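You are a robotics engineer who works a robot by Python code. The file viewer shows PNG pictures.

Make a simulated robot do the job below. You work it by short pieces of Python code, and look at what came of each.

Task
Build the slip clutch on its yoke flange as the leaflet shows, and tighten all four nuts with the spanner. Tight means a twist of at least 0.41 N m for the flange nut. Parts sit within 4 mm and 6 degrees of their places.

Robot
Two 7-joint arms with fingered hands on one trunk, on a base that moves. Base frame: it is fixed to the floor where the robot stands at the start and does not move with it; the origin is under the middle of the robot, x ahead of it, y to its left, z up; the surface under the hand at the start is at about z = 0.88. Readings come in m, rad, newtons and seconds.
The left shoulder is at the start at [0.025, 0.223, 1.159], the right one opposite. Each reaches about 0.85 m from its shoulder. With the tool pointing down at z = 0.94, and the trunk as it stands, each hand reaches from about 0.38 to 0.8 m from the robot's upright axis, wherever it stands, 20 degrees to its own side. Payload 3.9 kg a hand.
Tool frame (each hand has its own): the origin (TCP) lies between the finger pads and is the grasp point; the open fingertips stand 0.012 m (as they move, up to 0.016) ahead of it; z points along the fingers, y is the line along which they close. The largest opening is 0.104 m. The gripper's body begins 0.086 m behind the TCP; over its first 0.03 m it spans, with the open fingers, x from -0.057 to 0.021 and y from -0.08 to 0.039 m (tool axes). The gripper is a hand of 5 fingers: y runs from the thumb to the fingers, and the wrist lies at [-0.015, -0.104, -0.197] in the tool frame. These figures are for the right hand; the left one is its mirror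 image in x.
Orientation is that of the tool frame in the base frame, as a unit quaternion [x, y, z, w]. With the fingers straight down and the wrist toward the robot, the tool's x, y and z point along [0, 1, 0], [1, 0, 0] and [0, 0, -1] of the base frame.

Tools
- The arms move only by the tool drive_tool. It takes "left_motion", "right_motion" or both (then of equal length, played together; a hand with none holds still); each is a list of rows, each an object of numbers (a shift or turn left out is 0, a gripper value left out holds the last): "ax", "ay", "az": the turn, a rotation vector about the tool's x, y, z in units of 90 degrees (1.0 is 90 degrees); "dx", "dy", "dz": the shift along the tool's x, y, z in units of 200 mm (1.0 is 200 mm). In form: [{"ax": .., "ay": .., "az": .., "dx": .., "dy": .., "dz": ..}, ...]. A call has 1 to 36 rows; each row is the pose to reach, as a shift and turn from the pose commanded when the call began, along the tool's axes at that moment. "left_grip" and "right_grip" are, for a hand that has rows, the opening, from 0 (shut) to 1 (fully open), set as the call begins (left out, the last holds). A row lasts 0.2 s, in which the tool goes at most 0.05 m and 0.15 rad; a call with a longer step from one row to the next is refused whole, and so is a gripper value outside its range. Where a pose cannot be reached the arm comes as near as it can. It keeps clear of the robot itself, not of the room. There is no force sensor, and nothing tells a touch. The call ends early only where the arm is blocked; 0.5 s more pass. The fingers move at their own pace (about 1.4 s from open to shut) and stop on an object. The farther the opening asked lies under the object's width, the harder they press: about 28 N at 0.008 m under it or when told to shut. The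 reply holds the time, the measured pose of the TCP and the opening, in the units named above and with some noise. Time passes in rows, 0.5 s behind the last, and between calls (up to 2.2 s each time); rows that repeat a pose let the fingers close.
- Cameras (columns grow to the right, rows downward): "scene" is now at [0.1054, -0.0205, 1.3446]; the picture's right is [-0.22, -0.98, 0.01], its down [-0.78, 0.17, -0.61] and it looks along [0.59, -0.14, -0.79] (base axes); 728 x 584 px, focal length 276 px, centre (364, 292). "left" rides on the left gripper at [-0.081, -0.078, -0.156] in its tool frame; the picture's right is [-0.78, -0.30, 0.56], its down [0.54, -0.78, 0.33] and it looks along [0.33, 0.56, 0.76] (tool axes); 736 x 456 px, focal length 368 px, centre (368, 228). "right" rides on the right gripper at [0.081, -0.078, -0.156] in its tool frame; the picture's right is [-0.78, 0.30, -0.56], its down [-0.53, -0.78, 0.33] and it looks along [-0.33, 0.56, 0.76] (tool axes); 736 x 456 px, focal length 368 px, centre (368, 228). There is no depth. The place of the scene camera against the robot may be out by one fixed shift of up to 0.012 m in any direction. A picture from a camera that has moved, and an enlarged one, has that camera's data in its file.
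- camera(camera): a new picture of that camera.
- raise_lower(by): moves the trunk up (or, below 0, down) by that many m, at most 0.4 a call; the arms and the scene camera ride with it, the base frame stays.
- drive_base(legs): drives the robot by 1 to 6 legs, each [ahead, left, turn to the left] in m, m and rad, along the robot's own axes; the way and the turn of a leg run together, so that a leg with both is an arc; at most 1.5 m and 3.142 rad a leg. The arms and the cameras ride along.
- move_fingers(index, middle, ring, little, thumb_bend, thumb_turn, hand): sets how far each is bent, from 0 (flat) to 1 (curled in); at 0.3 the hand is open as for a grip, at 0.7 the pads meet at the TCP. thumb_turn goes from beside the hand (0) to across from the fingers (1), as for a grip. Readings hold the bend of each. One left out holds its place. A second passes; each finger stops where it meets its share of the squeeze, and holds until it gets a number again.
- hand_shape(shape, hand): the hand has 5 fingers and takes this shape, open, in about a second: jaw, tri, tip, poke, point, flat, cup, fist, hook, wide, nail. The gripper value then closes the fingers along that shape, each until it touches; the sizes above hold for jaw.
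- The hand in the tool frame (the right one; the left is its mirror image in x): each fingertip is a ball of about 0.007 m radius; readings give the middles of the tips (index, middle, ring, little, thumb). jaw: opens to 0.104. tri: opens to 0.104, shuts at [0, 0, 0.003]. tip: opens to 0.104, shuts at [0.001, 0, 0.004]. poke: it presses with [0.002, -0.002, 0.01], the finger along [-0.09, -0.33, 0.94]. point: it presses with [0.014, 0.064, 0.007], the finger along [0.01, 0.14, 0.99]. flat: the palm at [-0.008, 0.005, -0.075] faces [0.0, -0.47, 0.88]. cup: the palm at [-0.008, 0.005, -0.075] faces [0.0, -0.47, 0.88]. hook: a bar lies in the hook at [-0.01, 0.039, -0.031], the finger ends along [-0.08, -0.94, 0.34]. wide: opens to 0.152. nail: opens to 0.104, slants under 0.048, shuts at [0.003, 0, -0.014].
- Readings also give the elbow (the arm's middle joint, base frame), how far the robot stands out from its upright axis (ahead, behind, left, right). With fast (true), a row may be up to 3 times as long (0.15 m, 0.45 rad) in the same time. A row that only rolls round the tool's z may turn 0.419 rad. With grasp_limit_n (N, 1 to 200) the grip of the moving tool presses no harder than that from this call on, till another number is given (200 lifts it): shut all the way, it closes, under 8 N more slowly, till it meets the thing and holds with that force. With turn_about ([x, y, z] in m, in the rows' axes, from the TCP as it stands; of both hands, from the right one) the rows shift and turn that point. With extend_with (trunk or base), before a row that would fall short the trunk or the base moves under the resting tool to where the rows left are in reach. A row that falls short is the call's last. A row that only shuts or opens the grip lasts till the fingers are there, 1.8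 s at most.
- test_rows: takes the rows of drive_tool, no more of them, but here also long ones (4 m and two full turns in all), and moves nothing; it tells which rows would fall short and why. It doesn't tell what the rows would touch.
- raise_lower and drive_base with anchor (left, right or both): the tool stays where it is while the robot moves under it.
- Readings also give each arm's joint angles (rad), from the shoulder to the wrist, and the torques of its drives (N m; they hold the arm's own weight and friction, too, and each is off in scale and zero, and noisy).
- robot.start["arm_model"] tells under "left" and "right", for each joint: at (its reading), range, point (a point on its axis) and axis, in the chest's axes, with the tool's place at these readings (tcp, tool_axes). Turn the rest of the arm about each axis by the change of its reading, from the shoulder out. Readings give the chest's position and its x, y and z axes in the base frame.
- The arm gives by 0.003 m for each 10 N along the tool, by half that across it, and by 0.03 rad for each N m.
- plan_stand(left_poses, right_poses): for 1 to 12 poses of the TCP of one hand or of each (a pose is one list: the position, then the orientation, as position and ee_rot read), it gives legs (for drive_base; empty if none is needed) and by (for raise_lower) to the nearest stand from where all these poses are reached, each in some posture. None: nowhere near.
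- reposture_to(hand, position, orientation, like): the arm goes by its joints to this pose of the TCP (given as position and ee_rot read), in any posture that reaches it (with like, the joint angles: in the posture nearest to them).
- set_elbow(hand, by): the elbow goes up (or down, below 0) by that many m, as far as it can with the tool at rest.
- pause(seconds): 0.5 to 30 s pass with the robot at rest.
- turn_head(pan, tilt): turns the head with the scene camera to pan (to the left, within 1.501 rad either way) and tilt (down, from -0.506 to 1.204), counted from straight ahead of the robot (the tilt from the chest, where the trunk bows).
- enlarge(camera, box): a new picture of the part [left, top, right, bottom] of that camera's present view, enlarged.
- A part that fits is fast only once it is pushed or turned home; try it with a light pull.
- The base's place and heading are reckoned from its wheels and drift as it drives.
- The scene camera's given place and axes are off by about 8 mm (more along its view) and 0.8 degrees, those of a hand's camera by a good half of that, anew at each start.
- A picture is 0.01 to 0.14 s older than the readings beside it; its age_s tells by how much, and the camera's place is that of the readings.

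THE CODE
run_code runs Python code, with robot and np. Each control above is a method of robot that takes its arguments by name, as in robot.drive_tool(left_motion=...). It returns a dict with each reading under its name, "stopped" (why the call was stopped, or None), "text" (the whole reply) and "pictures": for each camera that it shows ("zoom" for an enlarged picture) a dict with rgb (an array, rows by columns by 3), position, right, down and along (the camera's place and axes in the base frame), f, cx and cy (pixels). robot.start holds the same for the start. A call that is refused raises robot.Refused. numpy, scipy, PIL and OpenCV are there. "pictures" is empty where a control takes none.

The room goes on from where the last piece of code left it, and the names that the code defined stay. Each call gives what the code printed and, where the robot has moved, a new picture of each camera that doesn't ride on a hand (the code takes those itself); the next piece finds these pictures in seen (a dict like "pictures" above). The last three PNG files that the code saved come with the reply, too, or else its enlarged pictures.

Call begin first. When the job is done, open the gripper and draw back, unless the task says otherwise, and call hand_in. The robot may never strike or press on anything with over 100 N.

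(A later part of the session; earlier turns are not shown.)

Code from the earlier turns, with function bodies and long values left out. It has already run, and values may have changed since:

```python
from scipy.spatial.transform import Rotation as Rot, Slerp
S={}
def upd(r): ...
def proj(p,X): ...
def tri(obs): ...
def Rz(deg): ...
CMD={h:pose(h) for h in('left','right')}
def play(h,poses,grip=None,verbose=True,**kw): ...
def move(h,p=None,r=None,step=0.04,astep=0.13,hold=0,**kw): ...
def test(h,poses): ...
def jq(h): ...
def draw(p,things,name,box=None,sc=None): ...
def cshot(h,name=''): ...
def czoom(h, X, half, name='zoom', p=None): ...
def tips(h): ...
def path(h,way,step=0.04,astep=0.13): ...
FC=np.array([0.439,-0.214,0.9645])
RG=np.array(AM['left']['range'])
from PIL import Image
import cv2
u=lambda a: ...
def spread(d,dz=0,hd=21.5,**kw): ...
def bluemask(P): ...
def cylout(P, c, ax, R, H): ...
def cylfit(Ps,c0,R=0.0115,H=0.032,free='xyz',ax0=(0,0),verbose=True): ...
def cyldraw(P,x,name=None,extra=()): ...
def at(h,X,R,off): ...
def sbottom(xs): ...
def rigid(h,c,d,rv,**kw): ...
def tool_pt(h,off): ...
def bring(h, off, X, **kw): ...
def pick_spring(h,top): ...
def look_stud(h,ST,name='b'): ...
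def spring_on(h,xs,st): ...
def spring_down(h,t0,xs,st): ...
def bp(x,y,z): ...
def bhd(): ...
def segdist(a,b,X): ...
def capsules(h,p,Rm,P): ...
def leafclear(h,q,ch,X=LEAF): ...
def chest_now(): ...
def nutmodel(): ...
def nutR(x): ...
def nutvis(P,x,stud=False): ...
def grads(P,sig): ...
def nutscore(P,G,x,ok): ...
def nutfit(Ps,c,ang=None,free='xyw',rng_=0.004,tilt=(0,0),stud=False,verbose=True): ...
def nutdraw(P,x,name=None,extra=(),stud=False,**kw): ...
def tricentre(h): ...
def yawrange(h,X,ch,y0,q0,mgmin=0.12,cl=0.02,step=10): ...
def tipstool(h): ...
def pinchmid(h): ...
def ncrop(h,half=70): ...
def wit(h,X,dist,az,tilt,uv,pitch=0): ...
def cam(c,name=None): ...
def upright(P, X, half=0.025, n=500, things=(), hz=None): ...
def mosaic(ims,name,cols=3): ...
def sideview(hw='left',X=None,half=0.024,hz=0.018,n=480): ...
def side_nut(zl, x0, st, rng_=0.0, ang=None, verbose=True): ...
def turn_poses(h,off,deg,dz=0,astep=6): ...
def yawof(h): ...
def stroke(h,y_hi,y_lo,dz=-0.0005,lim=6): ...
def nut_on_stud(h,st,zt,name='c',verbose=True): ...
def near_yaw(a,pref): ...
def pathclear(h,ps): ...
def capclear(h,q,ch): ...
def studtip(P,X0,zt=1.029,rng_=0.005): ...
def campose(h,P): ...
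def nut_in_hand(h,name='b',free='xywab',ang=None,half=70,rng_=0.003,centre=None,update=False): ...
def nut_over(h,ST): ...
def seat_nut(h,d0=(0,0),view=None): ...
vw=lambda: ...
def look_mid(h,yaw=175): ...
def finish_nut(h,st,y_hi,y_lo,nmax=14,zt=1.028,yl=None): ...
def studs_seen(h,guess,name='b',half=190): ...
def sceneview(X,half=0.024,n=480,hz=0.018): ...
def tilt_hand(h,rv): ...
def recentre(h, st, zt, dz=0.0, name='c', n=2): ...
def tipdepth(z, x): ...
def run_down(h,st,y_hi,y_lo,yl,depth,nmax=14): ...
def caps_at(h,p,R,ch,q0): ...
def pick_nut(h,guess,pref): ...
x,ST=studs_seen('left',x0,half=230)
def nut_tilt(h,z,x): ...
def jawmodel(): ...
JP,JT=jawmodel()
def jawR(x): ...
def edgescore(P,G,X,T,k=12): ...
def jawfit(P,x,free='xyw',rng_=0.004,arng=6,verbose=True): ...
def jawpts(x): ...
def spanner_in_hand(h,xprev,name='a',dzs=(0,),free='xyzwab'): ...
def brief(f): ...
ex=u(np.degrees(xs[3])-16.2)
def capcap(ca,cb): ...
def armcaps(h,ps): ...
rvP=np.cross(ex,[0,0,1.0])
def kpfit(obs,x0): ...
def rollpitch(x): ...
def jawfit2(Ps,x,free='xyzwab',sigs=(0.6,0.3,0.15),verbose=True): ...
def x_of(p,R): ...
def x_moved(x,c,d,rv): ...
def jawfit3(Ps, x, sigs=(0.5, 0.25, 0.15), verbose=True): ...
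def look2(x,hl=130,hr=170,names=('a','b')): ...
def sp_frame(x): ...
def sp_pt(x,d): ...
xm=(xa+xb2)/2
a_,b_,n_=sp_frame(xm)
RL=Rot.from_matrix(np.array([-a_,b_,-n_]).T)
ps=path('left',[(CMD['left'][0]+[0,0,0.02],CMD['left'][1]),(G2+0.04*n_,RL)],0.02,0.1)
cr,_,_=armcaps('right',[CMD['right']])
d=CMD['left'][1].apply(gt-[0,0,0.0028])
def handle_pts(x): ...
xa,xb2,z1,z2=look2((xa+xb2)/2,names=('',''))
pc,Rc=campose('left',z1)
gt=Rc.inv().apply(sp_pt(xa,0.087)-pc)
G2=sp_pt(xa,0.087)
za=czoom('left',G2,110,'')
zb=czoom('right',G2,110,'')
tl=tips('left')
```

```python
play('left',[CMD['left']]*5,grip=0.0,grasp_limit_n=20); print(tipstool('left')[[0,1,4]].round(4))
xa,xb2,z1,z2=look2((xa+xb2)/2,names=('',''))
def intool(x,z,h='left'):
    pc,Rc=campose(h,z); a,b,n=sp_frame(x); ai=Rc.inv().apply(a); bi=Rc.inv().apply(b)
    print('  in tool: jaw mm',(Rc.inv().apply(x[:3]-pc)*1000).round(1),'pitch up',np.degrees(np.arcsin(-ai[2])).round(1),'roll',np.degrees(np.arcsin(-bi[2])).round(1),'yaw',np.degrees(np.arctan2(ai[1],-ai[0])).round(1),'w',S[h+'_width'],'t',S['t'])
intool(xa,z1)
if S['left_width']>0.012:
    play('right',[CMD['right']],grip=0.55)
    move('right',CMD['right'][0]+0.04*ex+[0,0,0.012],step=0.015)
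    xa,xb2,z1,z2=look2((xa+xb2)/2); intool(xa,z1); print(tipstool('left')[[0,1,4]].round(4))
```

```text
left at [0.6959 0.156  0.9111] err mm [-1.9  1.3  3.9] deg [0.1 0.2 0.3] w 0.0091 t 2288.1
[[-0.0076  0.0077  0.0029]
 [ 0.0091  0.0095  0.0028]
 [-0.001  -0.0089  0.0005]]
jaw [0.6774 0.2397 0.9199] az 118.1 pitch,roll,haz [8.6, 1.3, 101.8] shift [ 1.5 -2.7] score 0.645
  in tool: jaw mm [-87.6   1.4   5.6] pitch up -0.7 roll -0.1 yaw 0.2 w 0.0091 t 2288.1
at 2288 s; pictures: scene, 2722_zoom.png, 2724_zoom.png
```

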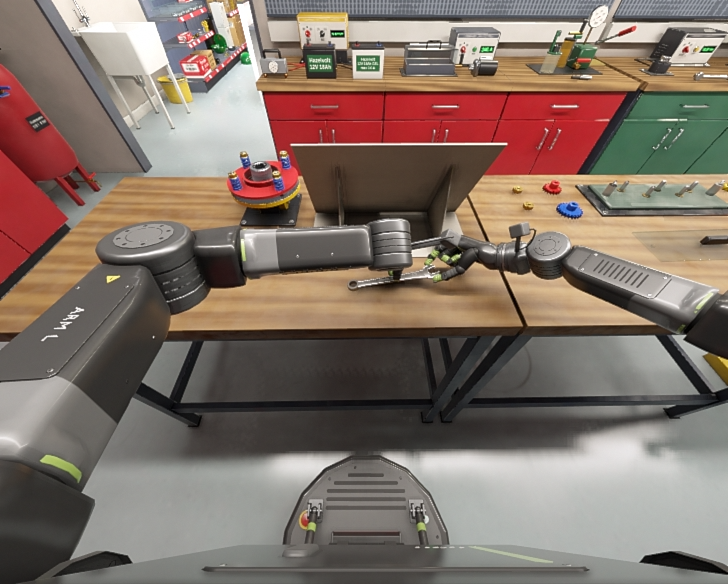

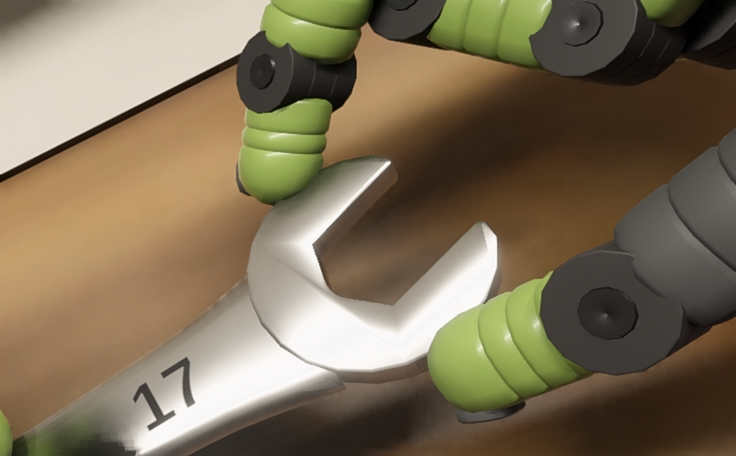

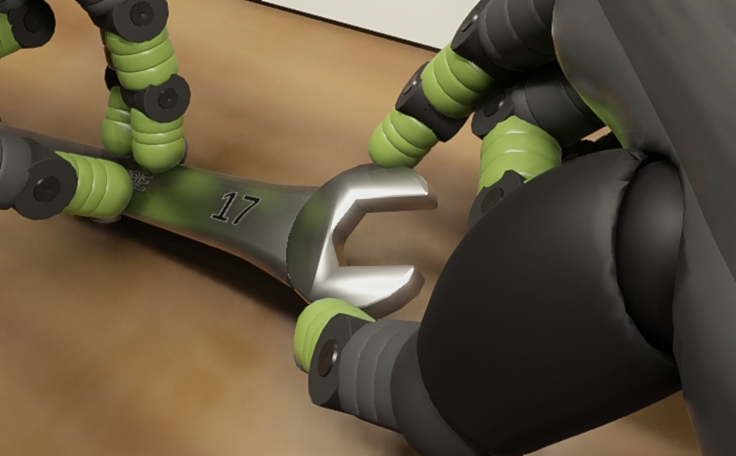

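```python
play('left',[CMD['left']],grip=0.34,grasp_limit_n=10)
xa,xb2,z1,z2=look2((xa+xb2)/2); intool(xa,z1); print(S['right_width'],tips('right')[[0,4]])
```

```text
left at [0.6983 0.155  0.9076] err mm [0.5 0.3 0.4] deg [ 0.1 -0.1  0.1] w 0.0368 t 2289.4
jaw [0.6765 0.2381 0.9191] az 120.9 pitch,roll,haz [6.7, -16.6, 105.7] shift [ 2.5 -0.7] score 0.473
  in tool: jaw mm [-86.9   2.7   2.6] pitch up -2.3 roll -17.3 yaw 4.2 w 0.0368 t 2289.4
0.0315 [[0.6561 0.2262 0.9179]
 [0.7014 0.2447 0.9174]]
at 2289 s; pictures: scene, a.png, b.png
```

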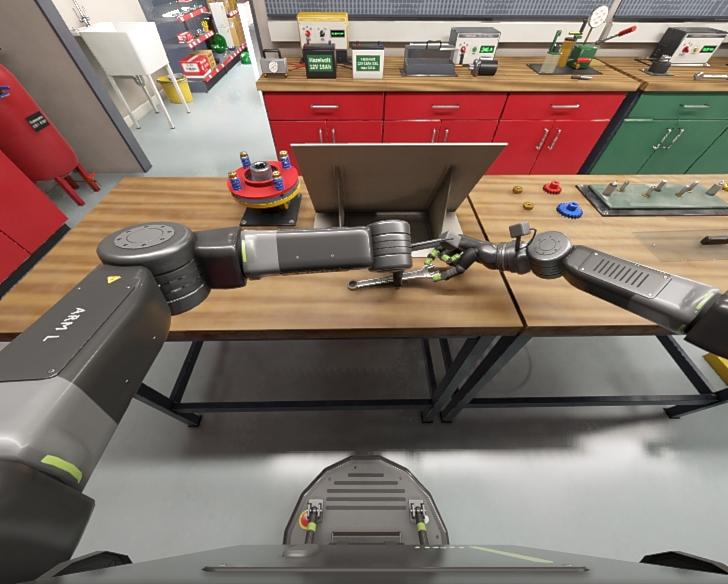

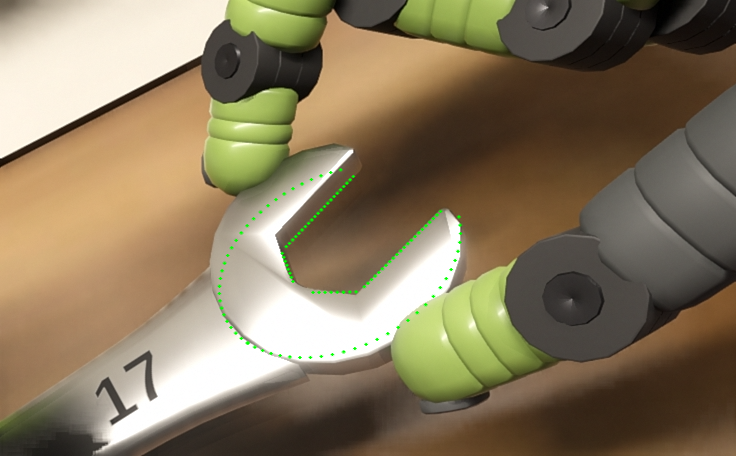

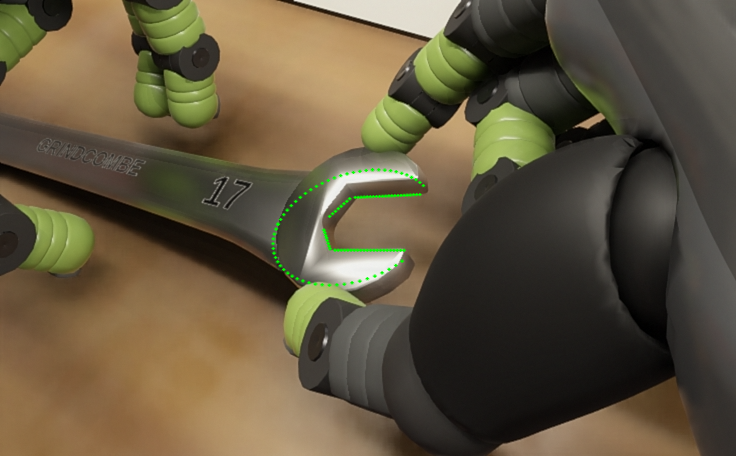

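```python
res=[]
for dz in (-0.002,-0.004):
  for dr in (0,5):
    x0=x_of(np.array([0.677,0.239,0.921+dz]),Rot.from_rotvec(np.radians(dr)*ex)*Rot.from_rotvec(np.radians(7.5)*rvP)*Rz(118))
    res.append(jawfit3([z1,z2],x0))
_,xa,xb2=max(res,key=lambda r:r[0]); intool(xa,z1)
def hrect(z,x,t,d0=0.04,w=0.07,hh=0.04):
    a,b,n=sp_frame(x); c=x[:3]-d0*a-0.0045*b+t*n
    g=(np.arange(700)+0.5)/700-0.5; gv=(np.arange(400)+0.5)/400-0.5
    G=c+g[None,:,None]*w*a-gv[:,None,None]*hh*b; U=proj(z,G.reshape(-1,3)).reshape(400,700,2)
    return cv2.remap(z['rgb'],(U[...,0]-0.5).astype(np.float32),(U[...,1]-0.5).astype(np.float32),cv2.INTER_CUBIC)
A=hrect(z1,xa,0,0.02); B=hrect(z2,xb2,0,0.02)
Image.fromarray(np.vstack([A,B])).save('c.png')
draw(z1,[jawpts(xa)],'a',sc=1); draw(z2,[jawpts(xb2)],'b',sc=1);
```

```text
jaw [0.6766 0.2381 0.9191] az 121.1 pitch,roll,haz [5.7, -16.6, 105.7] shift [ 2.5 -0.7] score 0.473
jaw [0.6758 0.2376 0.9208] az 118.2 pitch,roll,haz [8.0, 1.0, 101.9] shift [ 1.6 -0.9] score 0.654
jaw [0.6758 0.2379 0.9175] az 118.7 pitch,roll,haz [7.4, -0.0, 102.5] shift [0.7 1.8] score 0.498
jaw [0.6771 0.2381 0.9177] az 110.2 pitch,roll,haz [19.5, 0.0, 94.0] shift [ 1.4 -0.7] score 0.409
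  in tool: jaw mm [-87.1   3.6   1.2] pitch up -1.0 roll -0.3 yaw 0.5 w 0.0368 t 2289.4
at 2289 s; pictures: c.png, a.png, b.png
```

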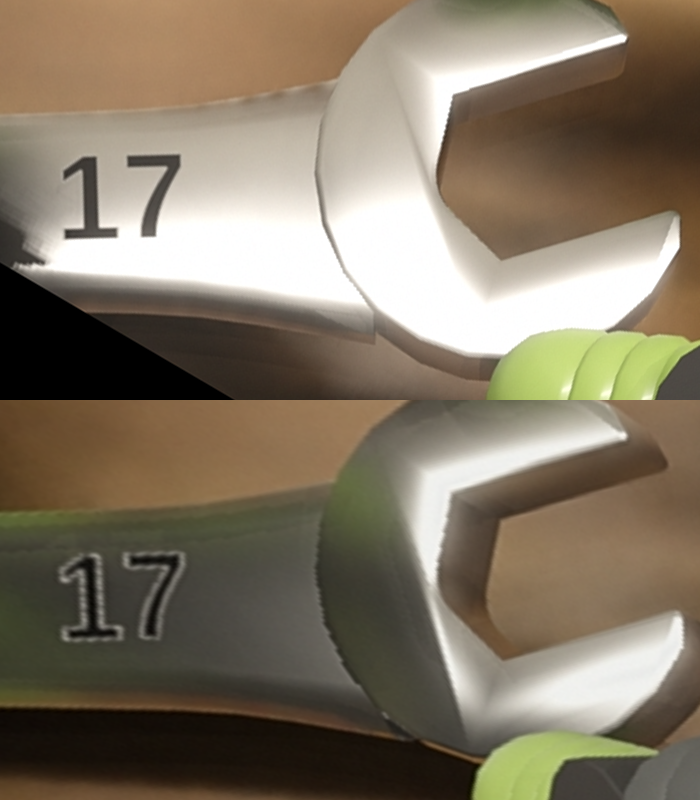

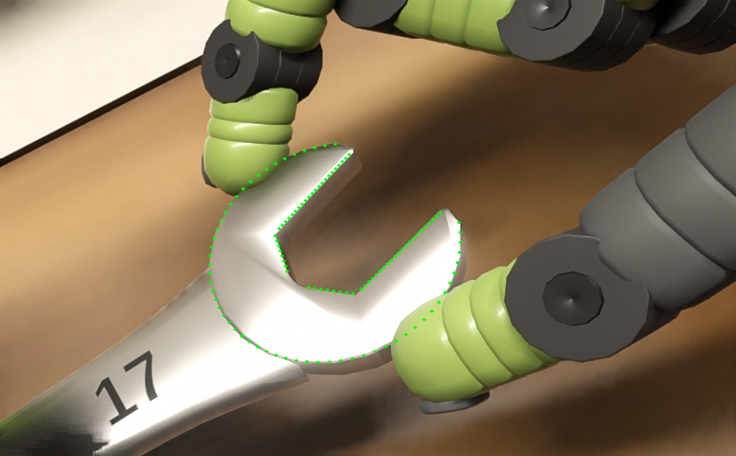

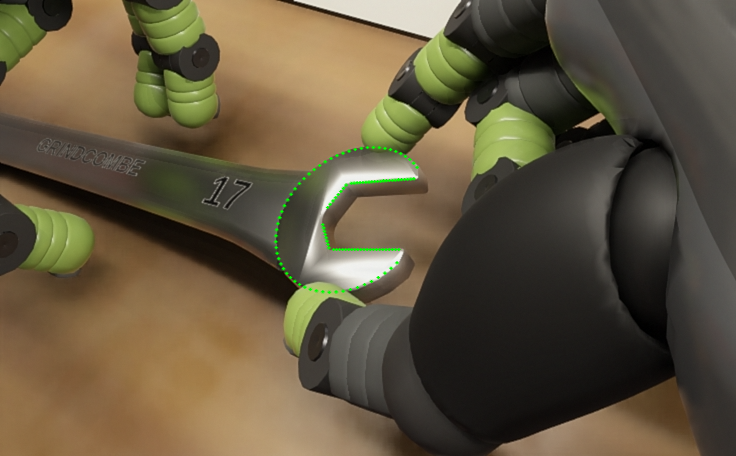

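```python
G2=sp_pt(xa,0.075)
za=czoom('left',G2,220,''); zb=czoom('right',G2,220,'')
_,ya,yb=jawfit3([czoom('left',xa[:3],130,''),czoom('right',xa[:3],170,'')],(xa+xb2)/2)
za=czoom('left',sp_pt(xa,0.07),120,''); zb=czoom('right',sp_pt(xa,0.07),120,'')
A=hrect(za,xa,0,0.07); B=hrect(zb,xb2,0,0.07)
Image.fromarray(np.vstack([A,B])).save('c.png'); print(S['right_width'],S['t'])
a,b,n=sp_frame(xa); c=sp_pt(xa,0.07)
for z in (za,zb):
    v=c-np.array(z['position']); print('shift per mm of depth (a,b):',(v@a/-(v@n)).round(2),(v@b/-(v@n)).round(2))
```

```text
jaw [0.6757 0.2375 0.9204] az 118.1 pitch,roll,haz [7.8, 1.4, 101.8] shift [ 1.3 -0.9] score 0.648
0.0315 2289.4
shift per mm of depth (a,b): -0.37 0.49
shift per mm of depth (a,b): -1.23 0.39
at 2289 s; pictures: c.png
```

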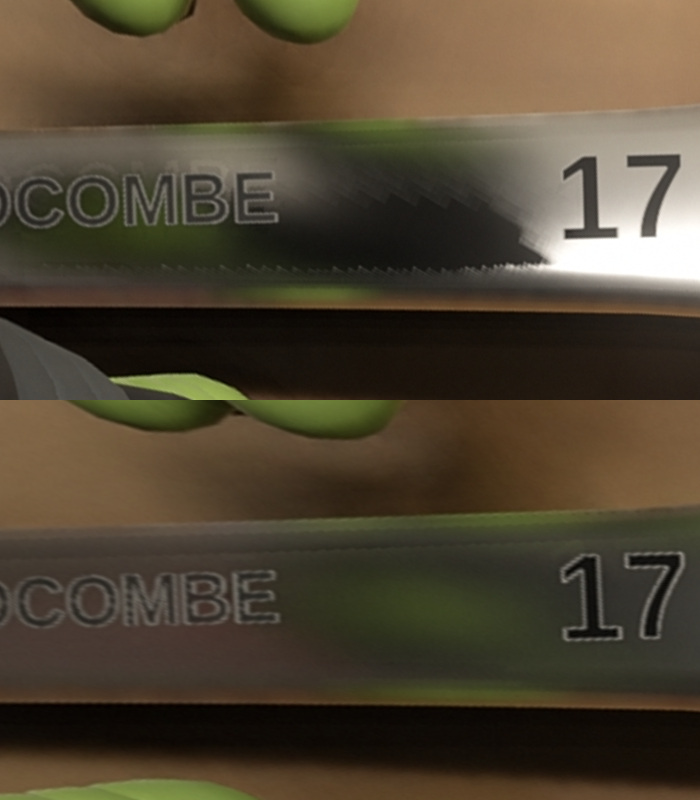

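```python
def ball_outline(P,c,r,n=40):
    v=c-np.array(P['position']); v/=np.linalg.norm(v); e1=np.cross(v,[0,0,1.0]); e1/=np.linalg.norm(e1); e2=np.cross(v,e1)
    t=np.linspace(0,2*np.pi,n,endpoint=False); return c+r*(np.cos(t)[:,None]*e1+np.sin(t)[:,None]*e2)
G2=sp_pt(xa,0.083)
za=czoom('left',G2,100,''); zb=czoom('right',G2,85,'')
pc,Rc=campose('left',za); TL=pc+Rc.apply(tipstool('left')); print(TL[[0,1,4]].round(4))
draw(za,[ball_outline(za,TL[0],0.007),ball_outline(za,TL[1],0.007),ball_outline(za,TL[4],0.008)],'a',sc=1.4)
draw(zb,[ball_outline(zb,TL[0],0.007),ball_outline(zb,TL[1],0.007),ball_outline(zb,TL[4],0.008)],'b',sc=1.4);
for z in (za,zb): print('px/mm',1.4*np.linalg.norm(proj(z,G2+0.001*np.array(z['right']))-proj(z,G2)), 'up',1.4*(proj(z,G2+[0,0,0.001])-proj(z,G2)),'a',1.4*(proj(z,G2+0.001*a)-proj(z,G2)),'b',1.4*(proj(z,G2+0.001*b)-proj(z,G2)))
```

```text
[[0.6721 0.1581 0.9064]
 [0.674  0.1403 0.9041]
 [0.7225 0.1585 0.9047]]
px/mm 9.875762090448596 up [-4.0338 -2.9069] a [ 7.8705 -4.7324] b [-3.1337 -8.5702]
px/mm 9.773548994899102 up [-4.7952 -5.3364] a [6.1343 1.7993] b [ 5.9061 -8.0054]
at 2289 s; pictures: a.png, b.png
```

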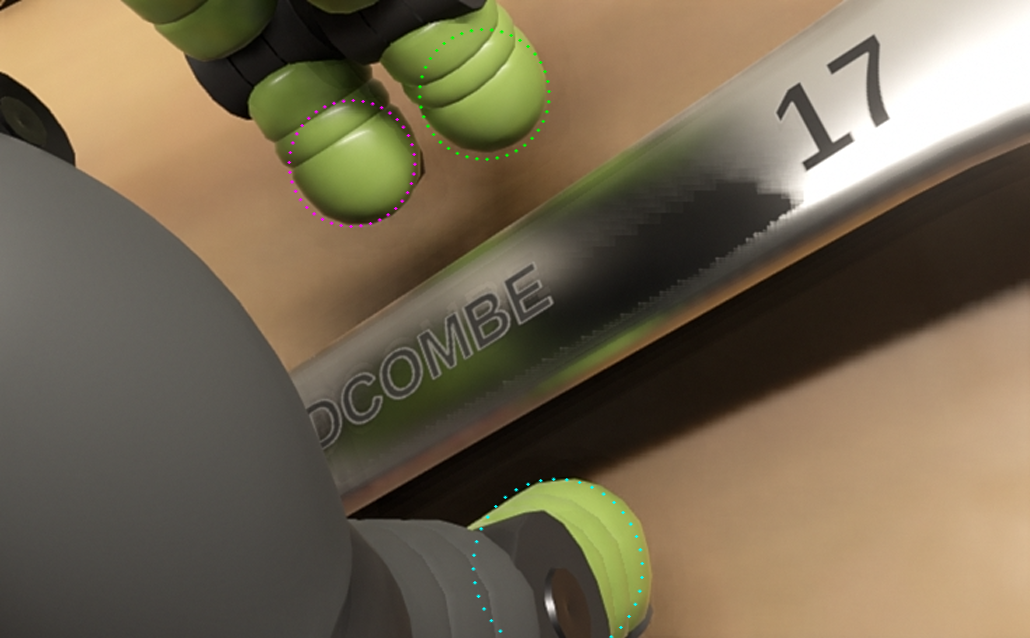

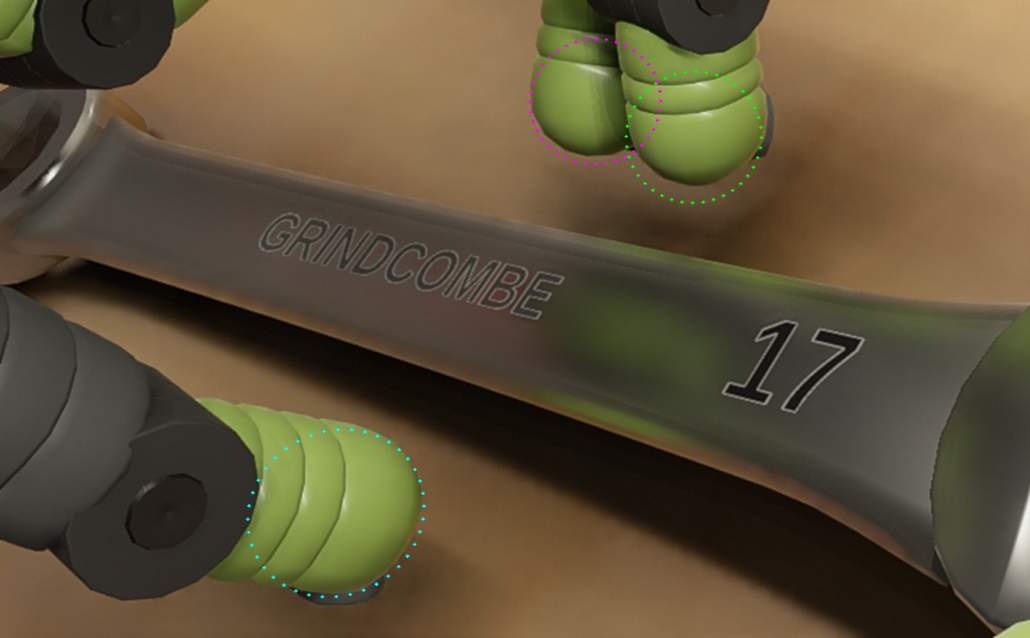

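```python
for (l,r) in [((536,270),(566,286)),((552,302),(542,329)),((877,39),(865,349))]:
    X,e=tri([(za,l[0]/1.4,l[1]/1.4),(zb,r[0]/1.4,r[1]/1.4)]); print(X.round(4),e,'in tool',(Rc.inv().apply(X-pc)*1000).round(1))
print((tipstool('left')[[0,1,4]]*1000).round(1))
```

```text
[0.693  0.1609 0.9065] [array([-2.3, -3.1]), array([-0.7,  3.8])] in tool [-7.8  2.6  3. ]
[0.6973 0.1623 0.9064] [array([-0.1, -0.1]), array([-0. ,  0.1])] in tool [-8.4 -1.9  3. ]
[0.6827 0.2009 0.9126] [array([-2. , -2.5]), array([-0.5,  3.3])] in tool [-49.5   4.8   3.4]
[[ -9.2  23.6   3.7]
 [  8.7  25.3   3.3]
 [  0.5 -25.9   2.8]]
at 2289 s; pictures: none, as the robot has not moved
```

```python
move('left',CMD['left'][0]+CMD['left'][1].apply([0,0.0008,0.0043]),step=0.01,grip=0.26)
play('left',[CMD['left']],grip=0.0,grasp_limit_n=10); play('left',[CMD['left']]*2)
print((tipstool('left')[[0,1,4]]*1000).round(1), S['right_width'])
def gripview(x):
    G2=sp_pt(x,0.083); za=czoom('left',G2,100,''); zb=czoom('right',G2,85,'')
    pc,Rc=campose('left',za); TL=pc+Rc.apply(tipstool('left'))
    draw(za,[ball_outline(za,TL[0],0.007),ball_outline(za,TL[1],0.007),ball_outline(za,TL[4],0.008)],'a',sc=1.4)
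    draw(zb,[ball_outline(zb,TL[0],0.007),ball_outline(zb,TL[1],0.007),ball_outline(zb,TL[4],0.008)],'b',sc=1.4); return za,zb
za,zb=gripview(xa)
```

```text
left at [0.6963 0.1559 0.9042] err mm [-0.5  0.8  1.2] deg [ 0.1  0.1 -0. ] w 0.0306 t 2290.1
left at [0.6966 0.1556 0.9041] err mm [-0.2  0.5  1.1] deg [ 0.1 -0.1  0.1] w 0.0139 t 2291.4
left at [0.6964 0.1555 0.9039] err mm [-0.4  0.4  0.9] deg [ 0.1 -0.1  0.1] w 0.0134 t 2292.1
[[-10.3  13.1   4. ]
 [  9.5  13.8   4.5]
 [  0.1 -14.8   2.1]] 0.0315
at 2292 s; pictures: scene, a.png, b.png
```

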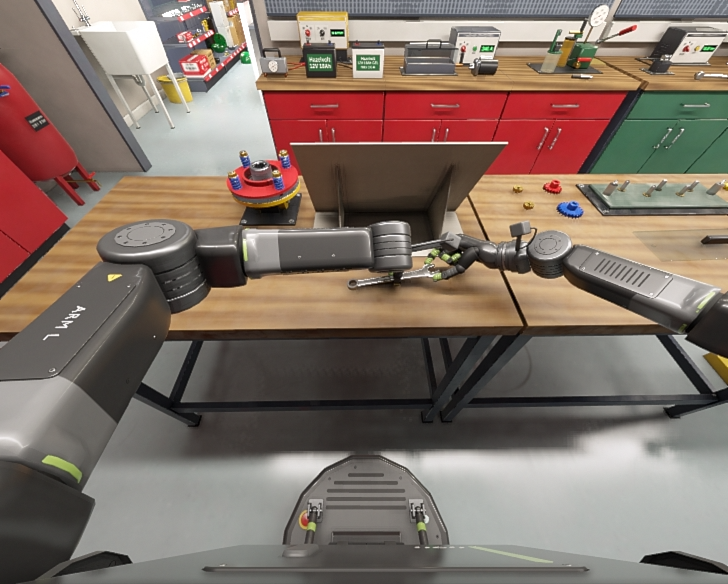

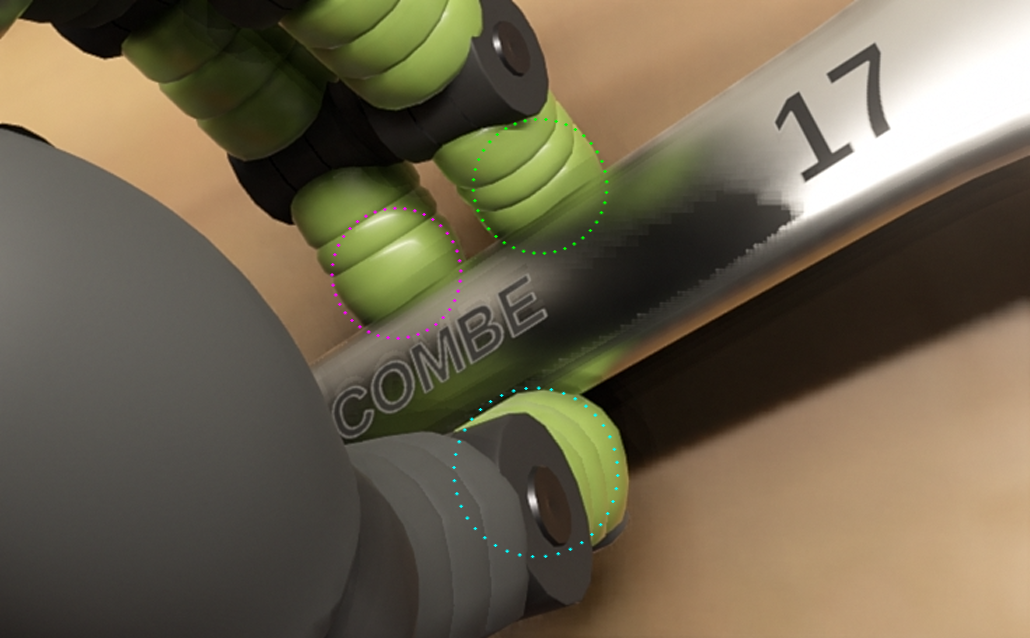

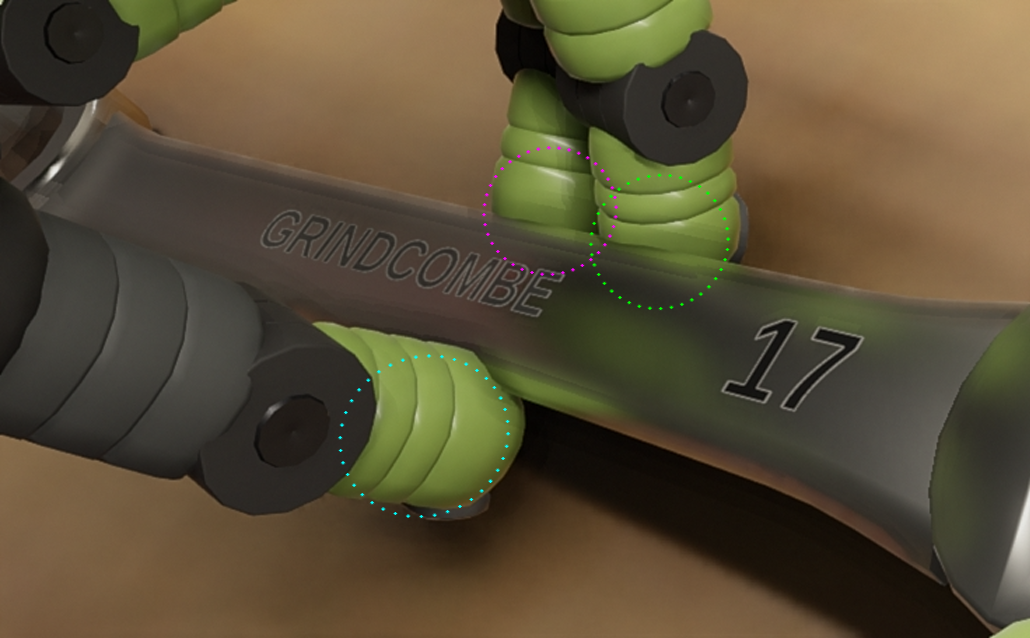

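```python
xa,xb2,z1,z2=look2((xa+xb2)/2,names=('','')); intool(xa,z1)
play('right',[CMD['right']],grip=0.55)
xa,xb2,z1,z2=look2((xa+xb2)/2,names=('','')); intool(xa,z1)
move('right',CMD['right'][0]+0.03*ex+[0,0,0.005],step=0.015)
xa,xb2,z1,z2=look2((xa+xb2)/2,names=('c','')); intool(xa,z1); print((tipstool('left')[[0,1,4]]*1000).round(1))
za,zb=gripview(xa)
```

```text
jaw [0.6759 0.2371 0.9196] az 118.7 pitch,roll,haz [8.2, 2.4, 102.3] shift [ 1.4 -1.7] score 0.647
  in tool: jaw mm [-87.2   3.5  -1.5] pitch up -0.8 roll 1.2 yaw 0.8 w 0.0134 t 2292.1
right at [0.6763 0.2383 0.9196] err mm [-2.1  0.3  0.9] deg [-0.  -0.2 -0.3] w 0.0591 t 2293.8
jaw [0.6775 0.2368 0.9205] az 114.0 pitch,roll,haz [15.2, -12.2, 99.5] shift [0.9 0.1] score 0.352
  in tool: jaw mm [-86.8   3.1  -3.1] pitch up 6.2 roll -14.3 yaw -1.7 w 0.013 t 2293.8
right at [0.6693 0.2674 0.9224] err mm [-2.8  0.1 -1.3] deg [-0.  -0.2 -0.3] w 0.0591 t 2294.8
jaw [0.6788 0.2361 0.9216] az 106.4 pitch,roll,haz [26.2, -4.7, 91.4] shift [ 0.1 -1.5] score 0.399
  in tool: jaw mm [-86.2   1.5  -3.7] pitch up 17.6 roll -7.9 yaw -9.0 w 0.013 t 2294.8
[[ -8.6  12.2   4.3]
 [  9.5  13.8   4.5]
 [ -0.2 -15.6   2.8]]
at 2295 s; pictures: scene, c.png, a.png, b.png
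```

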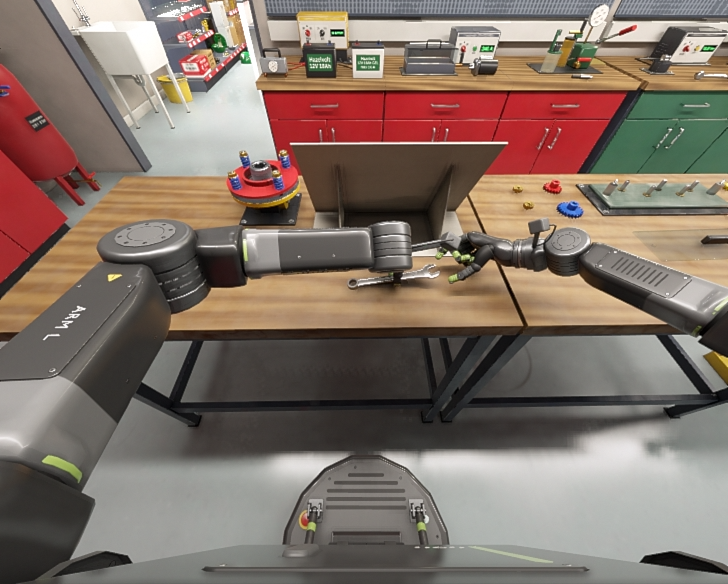

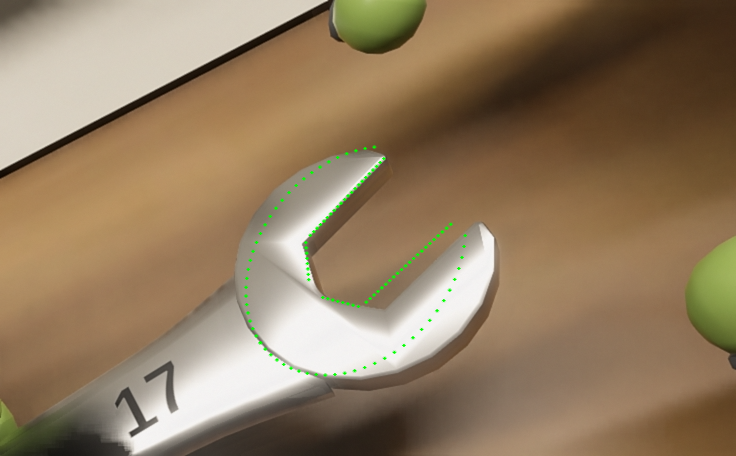

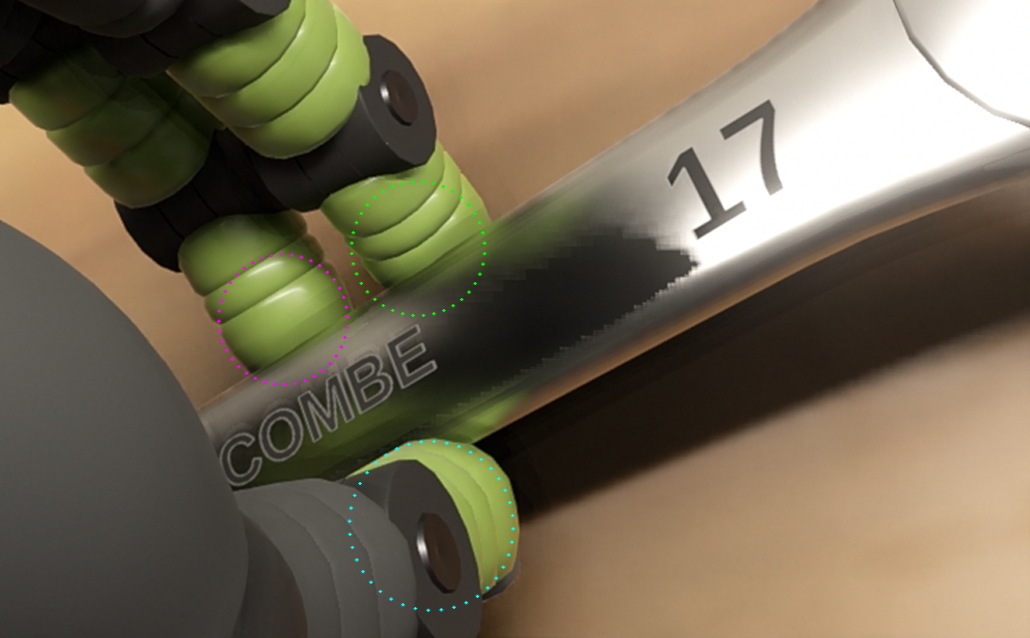

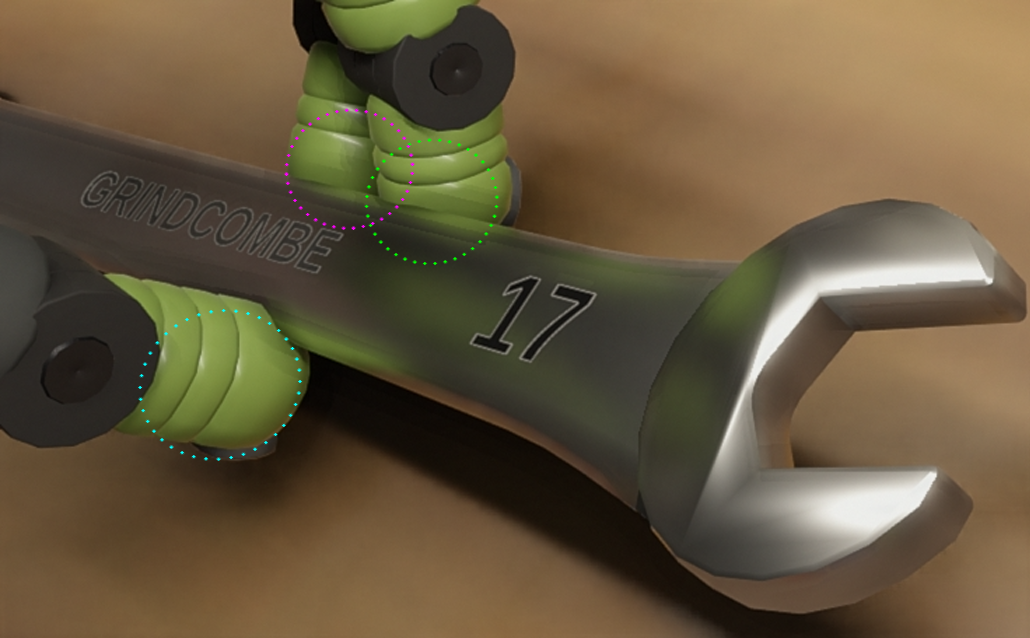

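```python
def coarse(P,x,rng_=0.006):
    r_,d_=np.array(P['right']),np.array(P['down']); G=grads(P,max(1,0.45*np.linalg.norm(proj(P,x[:3]+0.001*r_)-proj(P,x[:3]))))
    X=jawpts(x); T=jawR(x).apply(JT); best=(-1,None)
    for i in np.arange(-rng_,rng_+1e-9,0.0006):
        for j in np.arange(-rng_,rng_+1e-9,0.0006):
            s=edgescore(P,G,X+i*r_+j*d_,T)
            if s>best[0]: best=(s,x[:3]+i*r_+j*d_)
    return best
def jawfit4(Ps,x,rolls=(0,),rng_=0.006):
    out=[]
    for dr in rolls:
        x0=x_moved(x,x[:3],np.zeros(3),np.radians(dr)*sp_frame(x)[0])
        cs=[coarse(P,x0,rng_) for P in Ps]; X,e=tri([(P,*proj(P,c[1])) for P,c in zip(Ps,cs)])
        x0[:3]=X; out.append(jawfit3(Ps,x0,verbose=False))
    s,a,b=max(out,key=lambda r:r[0])
    print('jaw',((a[:3]+b[:3])/2).round(4),'az',np.degrees(a[3]).round(1),'pitch,roll,haz',[float(v) for v in rollpitch(a)],'score',round(s,3)); return s,a,b
def look2(x,hl=130,hr=150,names=('a','b'),rolls=(0,)):
    z1=czoom('left',x[:3],hl,''); z2=czoom('right',x[:3],hr,'')
    _,a,b=jawfit4([z1,z2],x,rolls)
    draw(z1,[jawpts(a)],names[0],sc=1); draw(z2,[jawpts(b)],names[1],sc=1); return a,b,z1,z2
x0=x_of(np.array([0.677,0.2375,0.920]),Rot.from_rotvec(np.radians(8)*rvP)*Rz(118))
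xa,xb2,z1,z2=look2(x0,rolls=(-4,3,10)); intool(xa,z1)
```

```text
jaw [0.6782 0.2378 0.919 ] az 117.7 pitch,roll,haz [8.0, 5.6, 101.1] score 0.619
  in tool: jaw mm [-87.4   1.7  -0.9] pitch up -1.0 roll 4.2 yaw -0.4 w 0.013 t 2294.8
at 2295 s; pictures: a.png, b.png
```

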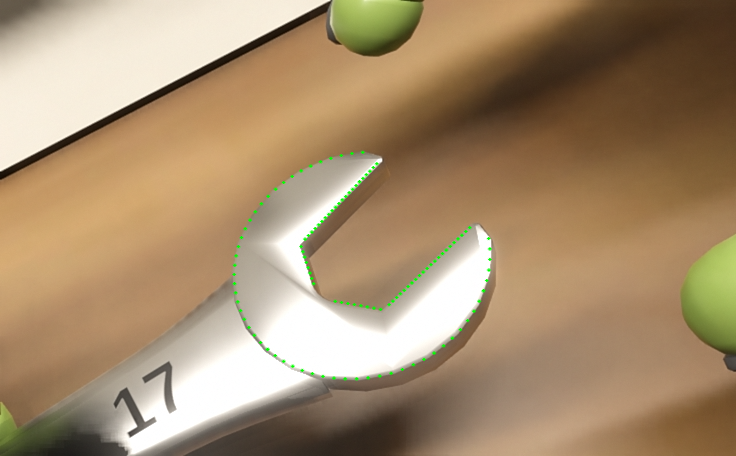

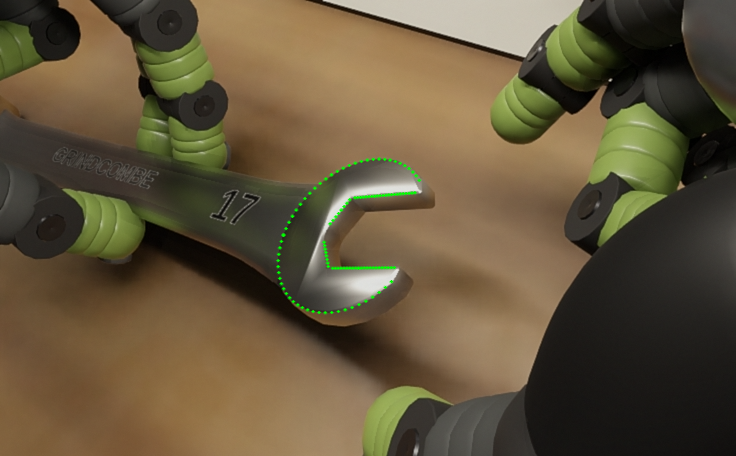

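```python
move('left',CMD['left'][0]+[0,0,0.006],step=0.003)
x=(xa+xb2)/2+[0,0,0.006,0,0,0]
for k in range(3):
    xa,xb2,z1,z2=look2(x); intool(xa,z1); x=(xa+xb2)/2
    if k<2: upd(robot.pause(seconds=3))
print((tipstool('left')[[0,1,4]]*1000).round(1))
```

```text
left at [0.695  0.1558 0.9092] err mm [-1.8  0.7  0.2] deg [ 0.1 -0.1  0.1] w 0.013 t 2295.8
jaw [0.6781 0.2376 0.9287] az 117.2 pitch,roll,haz [10.1, 5.4, 100.5] score 0.582
  in tool: jaw mm [-87.    1.5  -5. ] pitch up 1.0 roll 4.0 yaw -0.8 w 0.013 t 2295.8
jaw [0.6784 0.2379 0.9293] az 117.3 pitch,roll,haz [10.2, 4.9, 100.7] score 0.579
  in tool: jaw mm [-87.1   1.3  -5.5] pitch up 1.1 roll 3.5 yaw -0.6 w 0.013 t 2298.8
jaw [0.6792 0.2337 0.9288] az 115.4 pitch,roll,haz [18.3, 37.3, 92.5] score 0.194
  in tool: jaw mm [-82.7   1.5  -5.9] pitch up 9.6 roll 36.3 yaw -8.3 w 0.006 t 2301.8
[[-7.7  6.2  3.1]
 [ 9.5  7.3  1.9]
 [-1.2 -7.4  1.7]]
at 2302 s; pictures: scene, a.png, b.png
```

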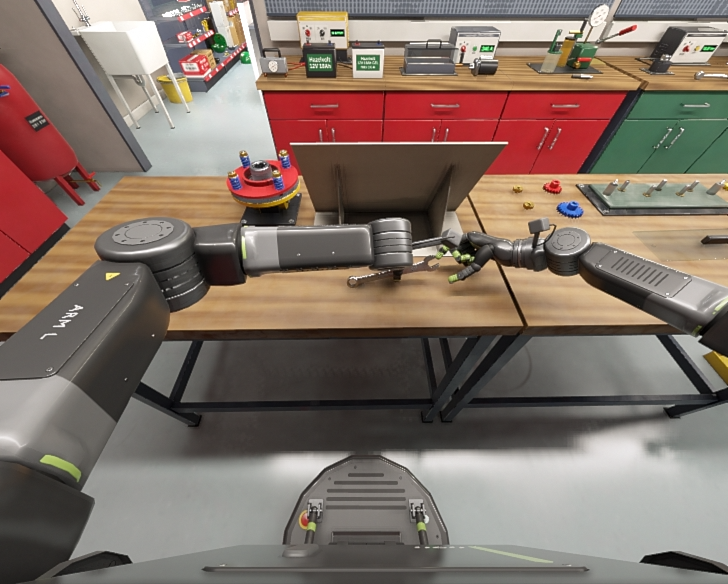

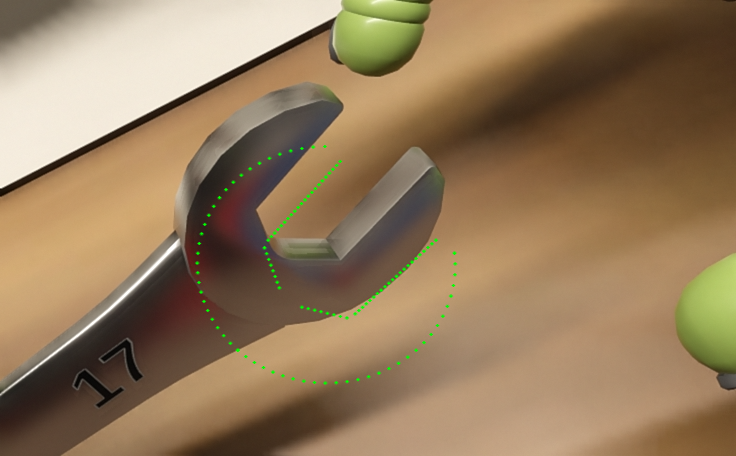

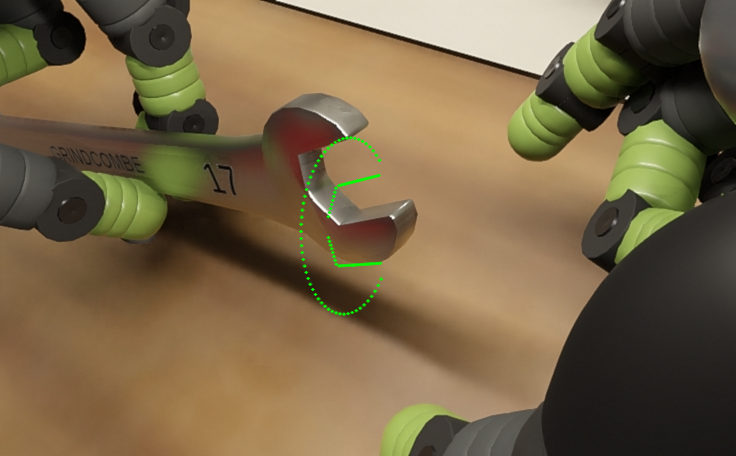

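```python
def x_from(p,pitch,roll,haz):
    a=np.cos(np.radians(pitch))*u(haz)+[0,0,np.sin(np.radians(pitch))]; b0=u(haz+90); n0=np.cross(a,b0)
    b=np.cos(np.radians(roll))*b0+np.sin(np.radians(roll))*n0; n=np.cross(a,b)
    return x_of(p,Rot.from_matrix(np.array([a,b,n]).T)*Rz(16.2))
xk=kpfit([(z1,0,(343,108)),(z1,1,(437,170)),(z1,2,(257,210)),(z1,3,(342,259)),(z2,0,(349,137)),(z2,1,(394,218)),(z2,2,(299,152)),(z2,3,(340,225))],x_from(np.array([0.68,0.236,0.935]),15,68,101))
print(rollpitch(xk))
_,xa,xb2=jawfit3([z1,z2],xk); intool(xa,z1)
draw(z1,[jawpts(xa)],'',sc=1)
za,zb=gripview(xa); P2=cshot('right','c')
print('ring centre',sp_pt(xa,0.187))
```

```text
[0.6775 0.2345 0.9401] [126.2  -8.2  67.5] res [-0.  -2.6 -5.4 -5.3 -2.8 -4.2 -0.8 -0.8 -0.3  7.  -3.9  3.5  1.2  6.1
 -0.4  5.4]
(np.float64(12.2), np.float64(64.5), np.float64(101.9))
jaw [0.6778 0.2346 0.9411] az 127.3 pitch,roll,haz [11.8, 66.1, 103.0] shift [ 0.7 -1.1] score 0.615
  in tool: jaw mm [-86.    2.8 -17.6] pitch up 2.7 roll 67.8 yaw 1.7 w 0.006 t 2301.8
ring centre [0.718  0.0569 0.8974]
at 2302 s; pictures: a.png, b.png, c.png
```

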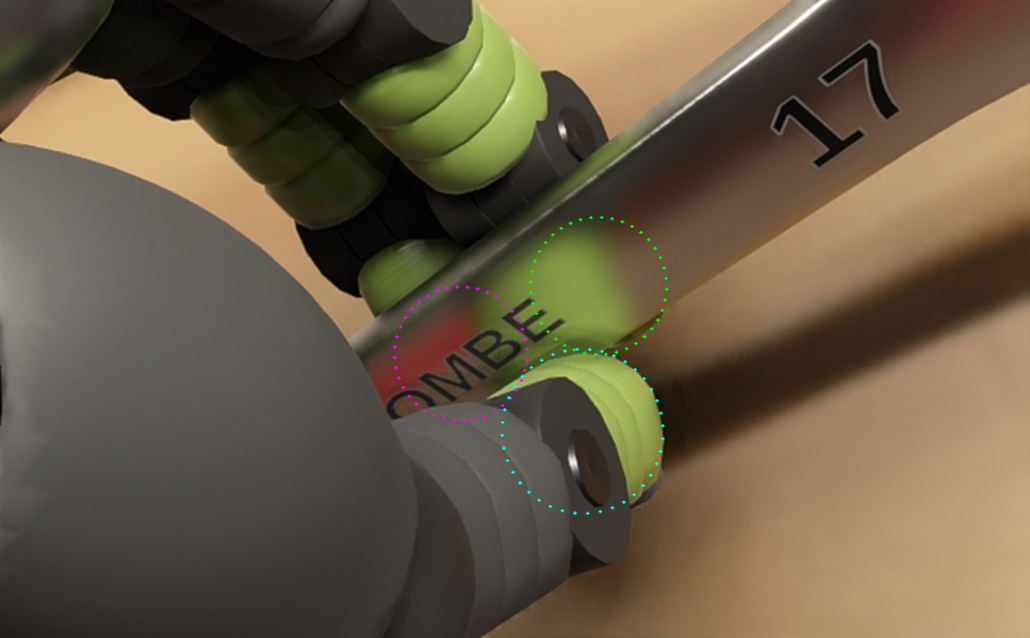

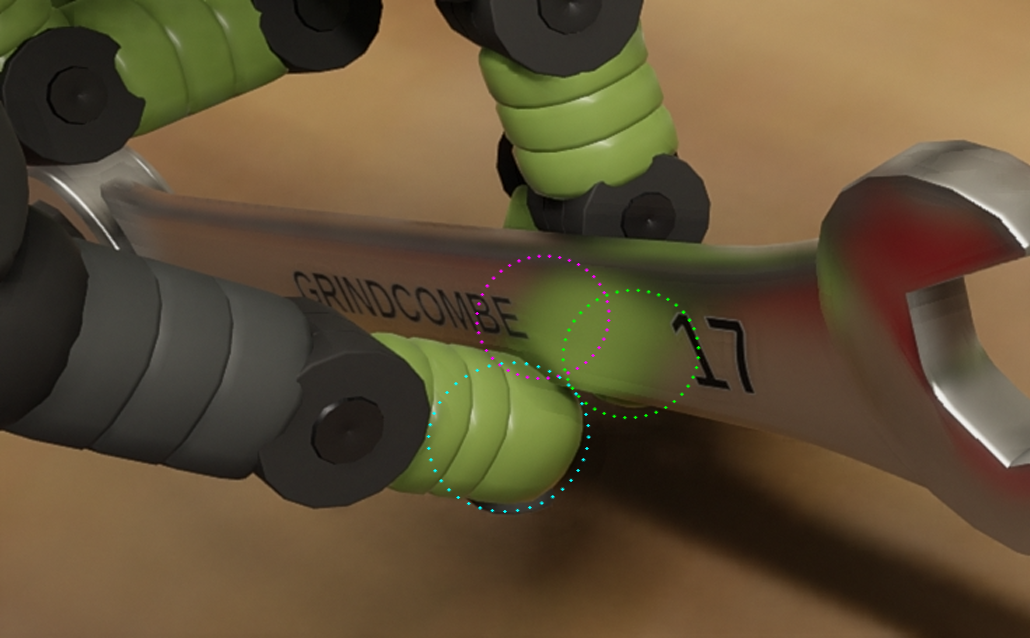

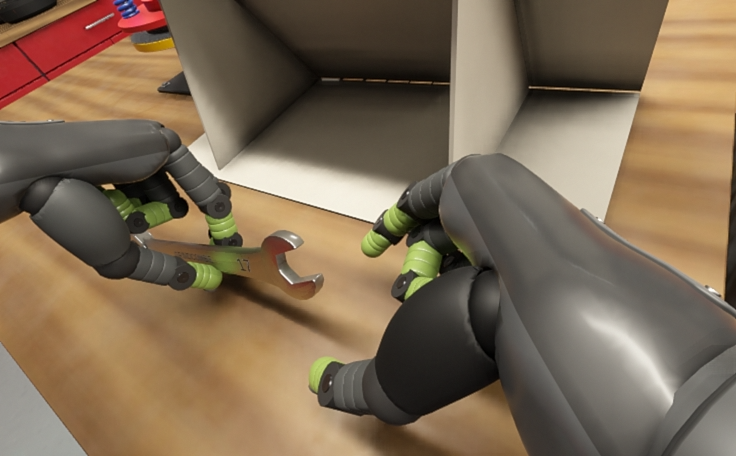

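```python
print(RG, jq('left'), S['trunk travel left (down, up)'], S['chest position'])
print({k:np.round(v,4) for k,v in ST.items()} if isinstance(ST,dict) else ST, FC)
```

```text
[[-1.1519  2.9671]
 [-0.4014  2.5656]
 [-2.5656  2.5656]
 [ 0.0349  2.5133]
 [-2.8623  2.8623]
 [-2.0071  2.0071]
 [-3.002   3.002 ]] [ 1.4    0.192 -1.63   1.566  0.702 -1.306  1.653] [-0.314, 0.078] [1.2453, 0.1586, 1.198]
[[ 0.494  -0.1612  1.029 ]
 [ 0.385  -0.1753  1.029 ]
 [ 0.3991 -0.2845  1.029 ]
 [ 0.5082 -0.2704  1.029 ]] [ 0.439  -0.214   0.9645]
at 2302 s; pictures: none, as the robot has not moved
```

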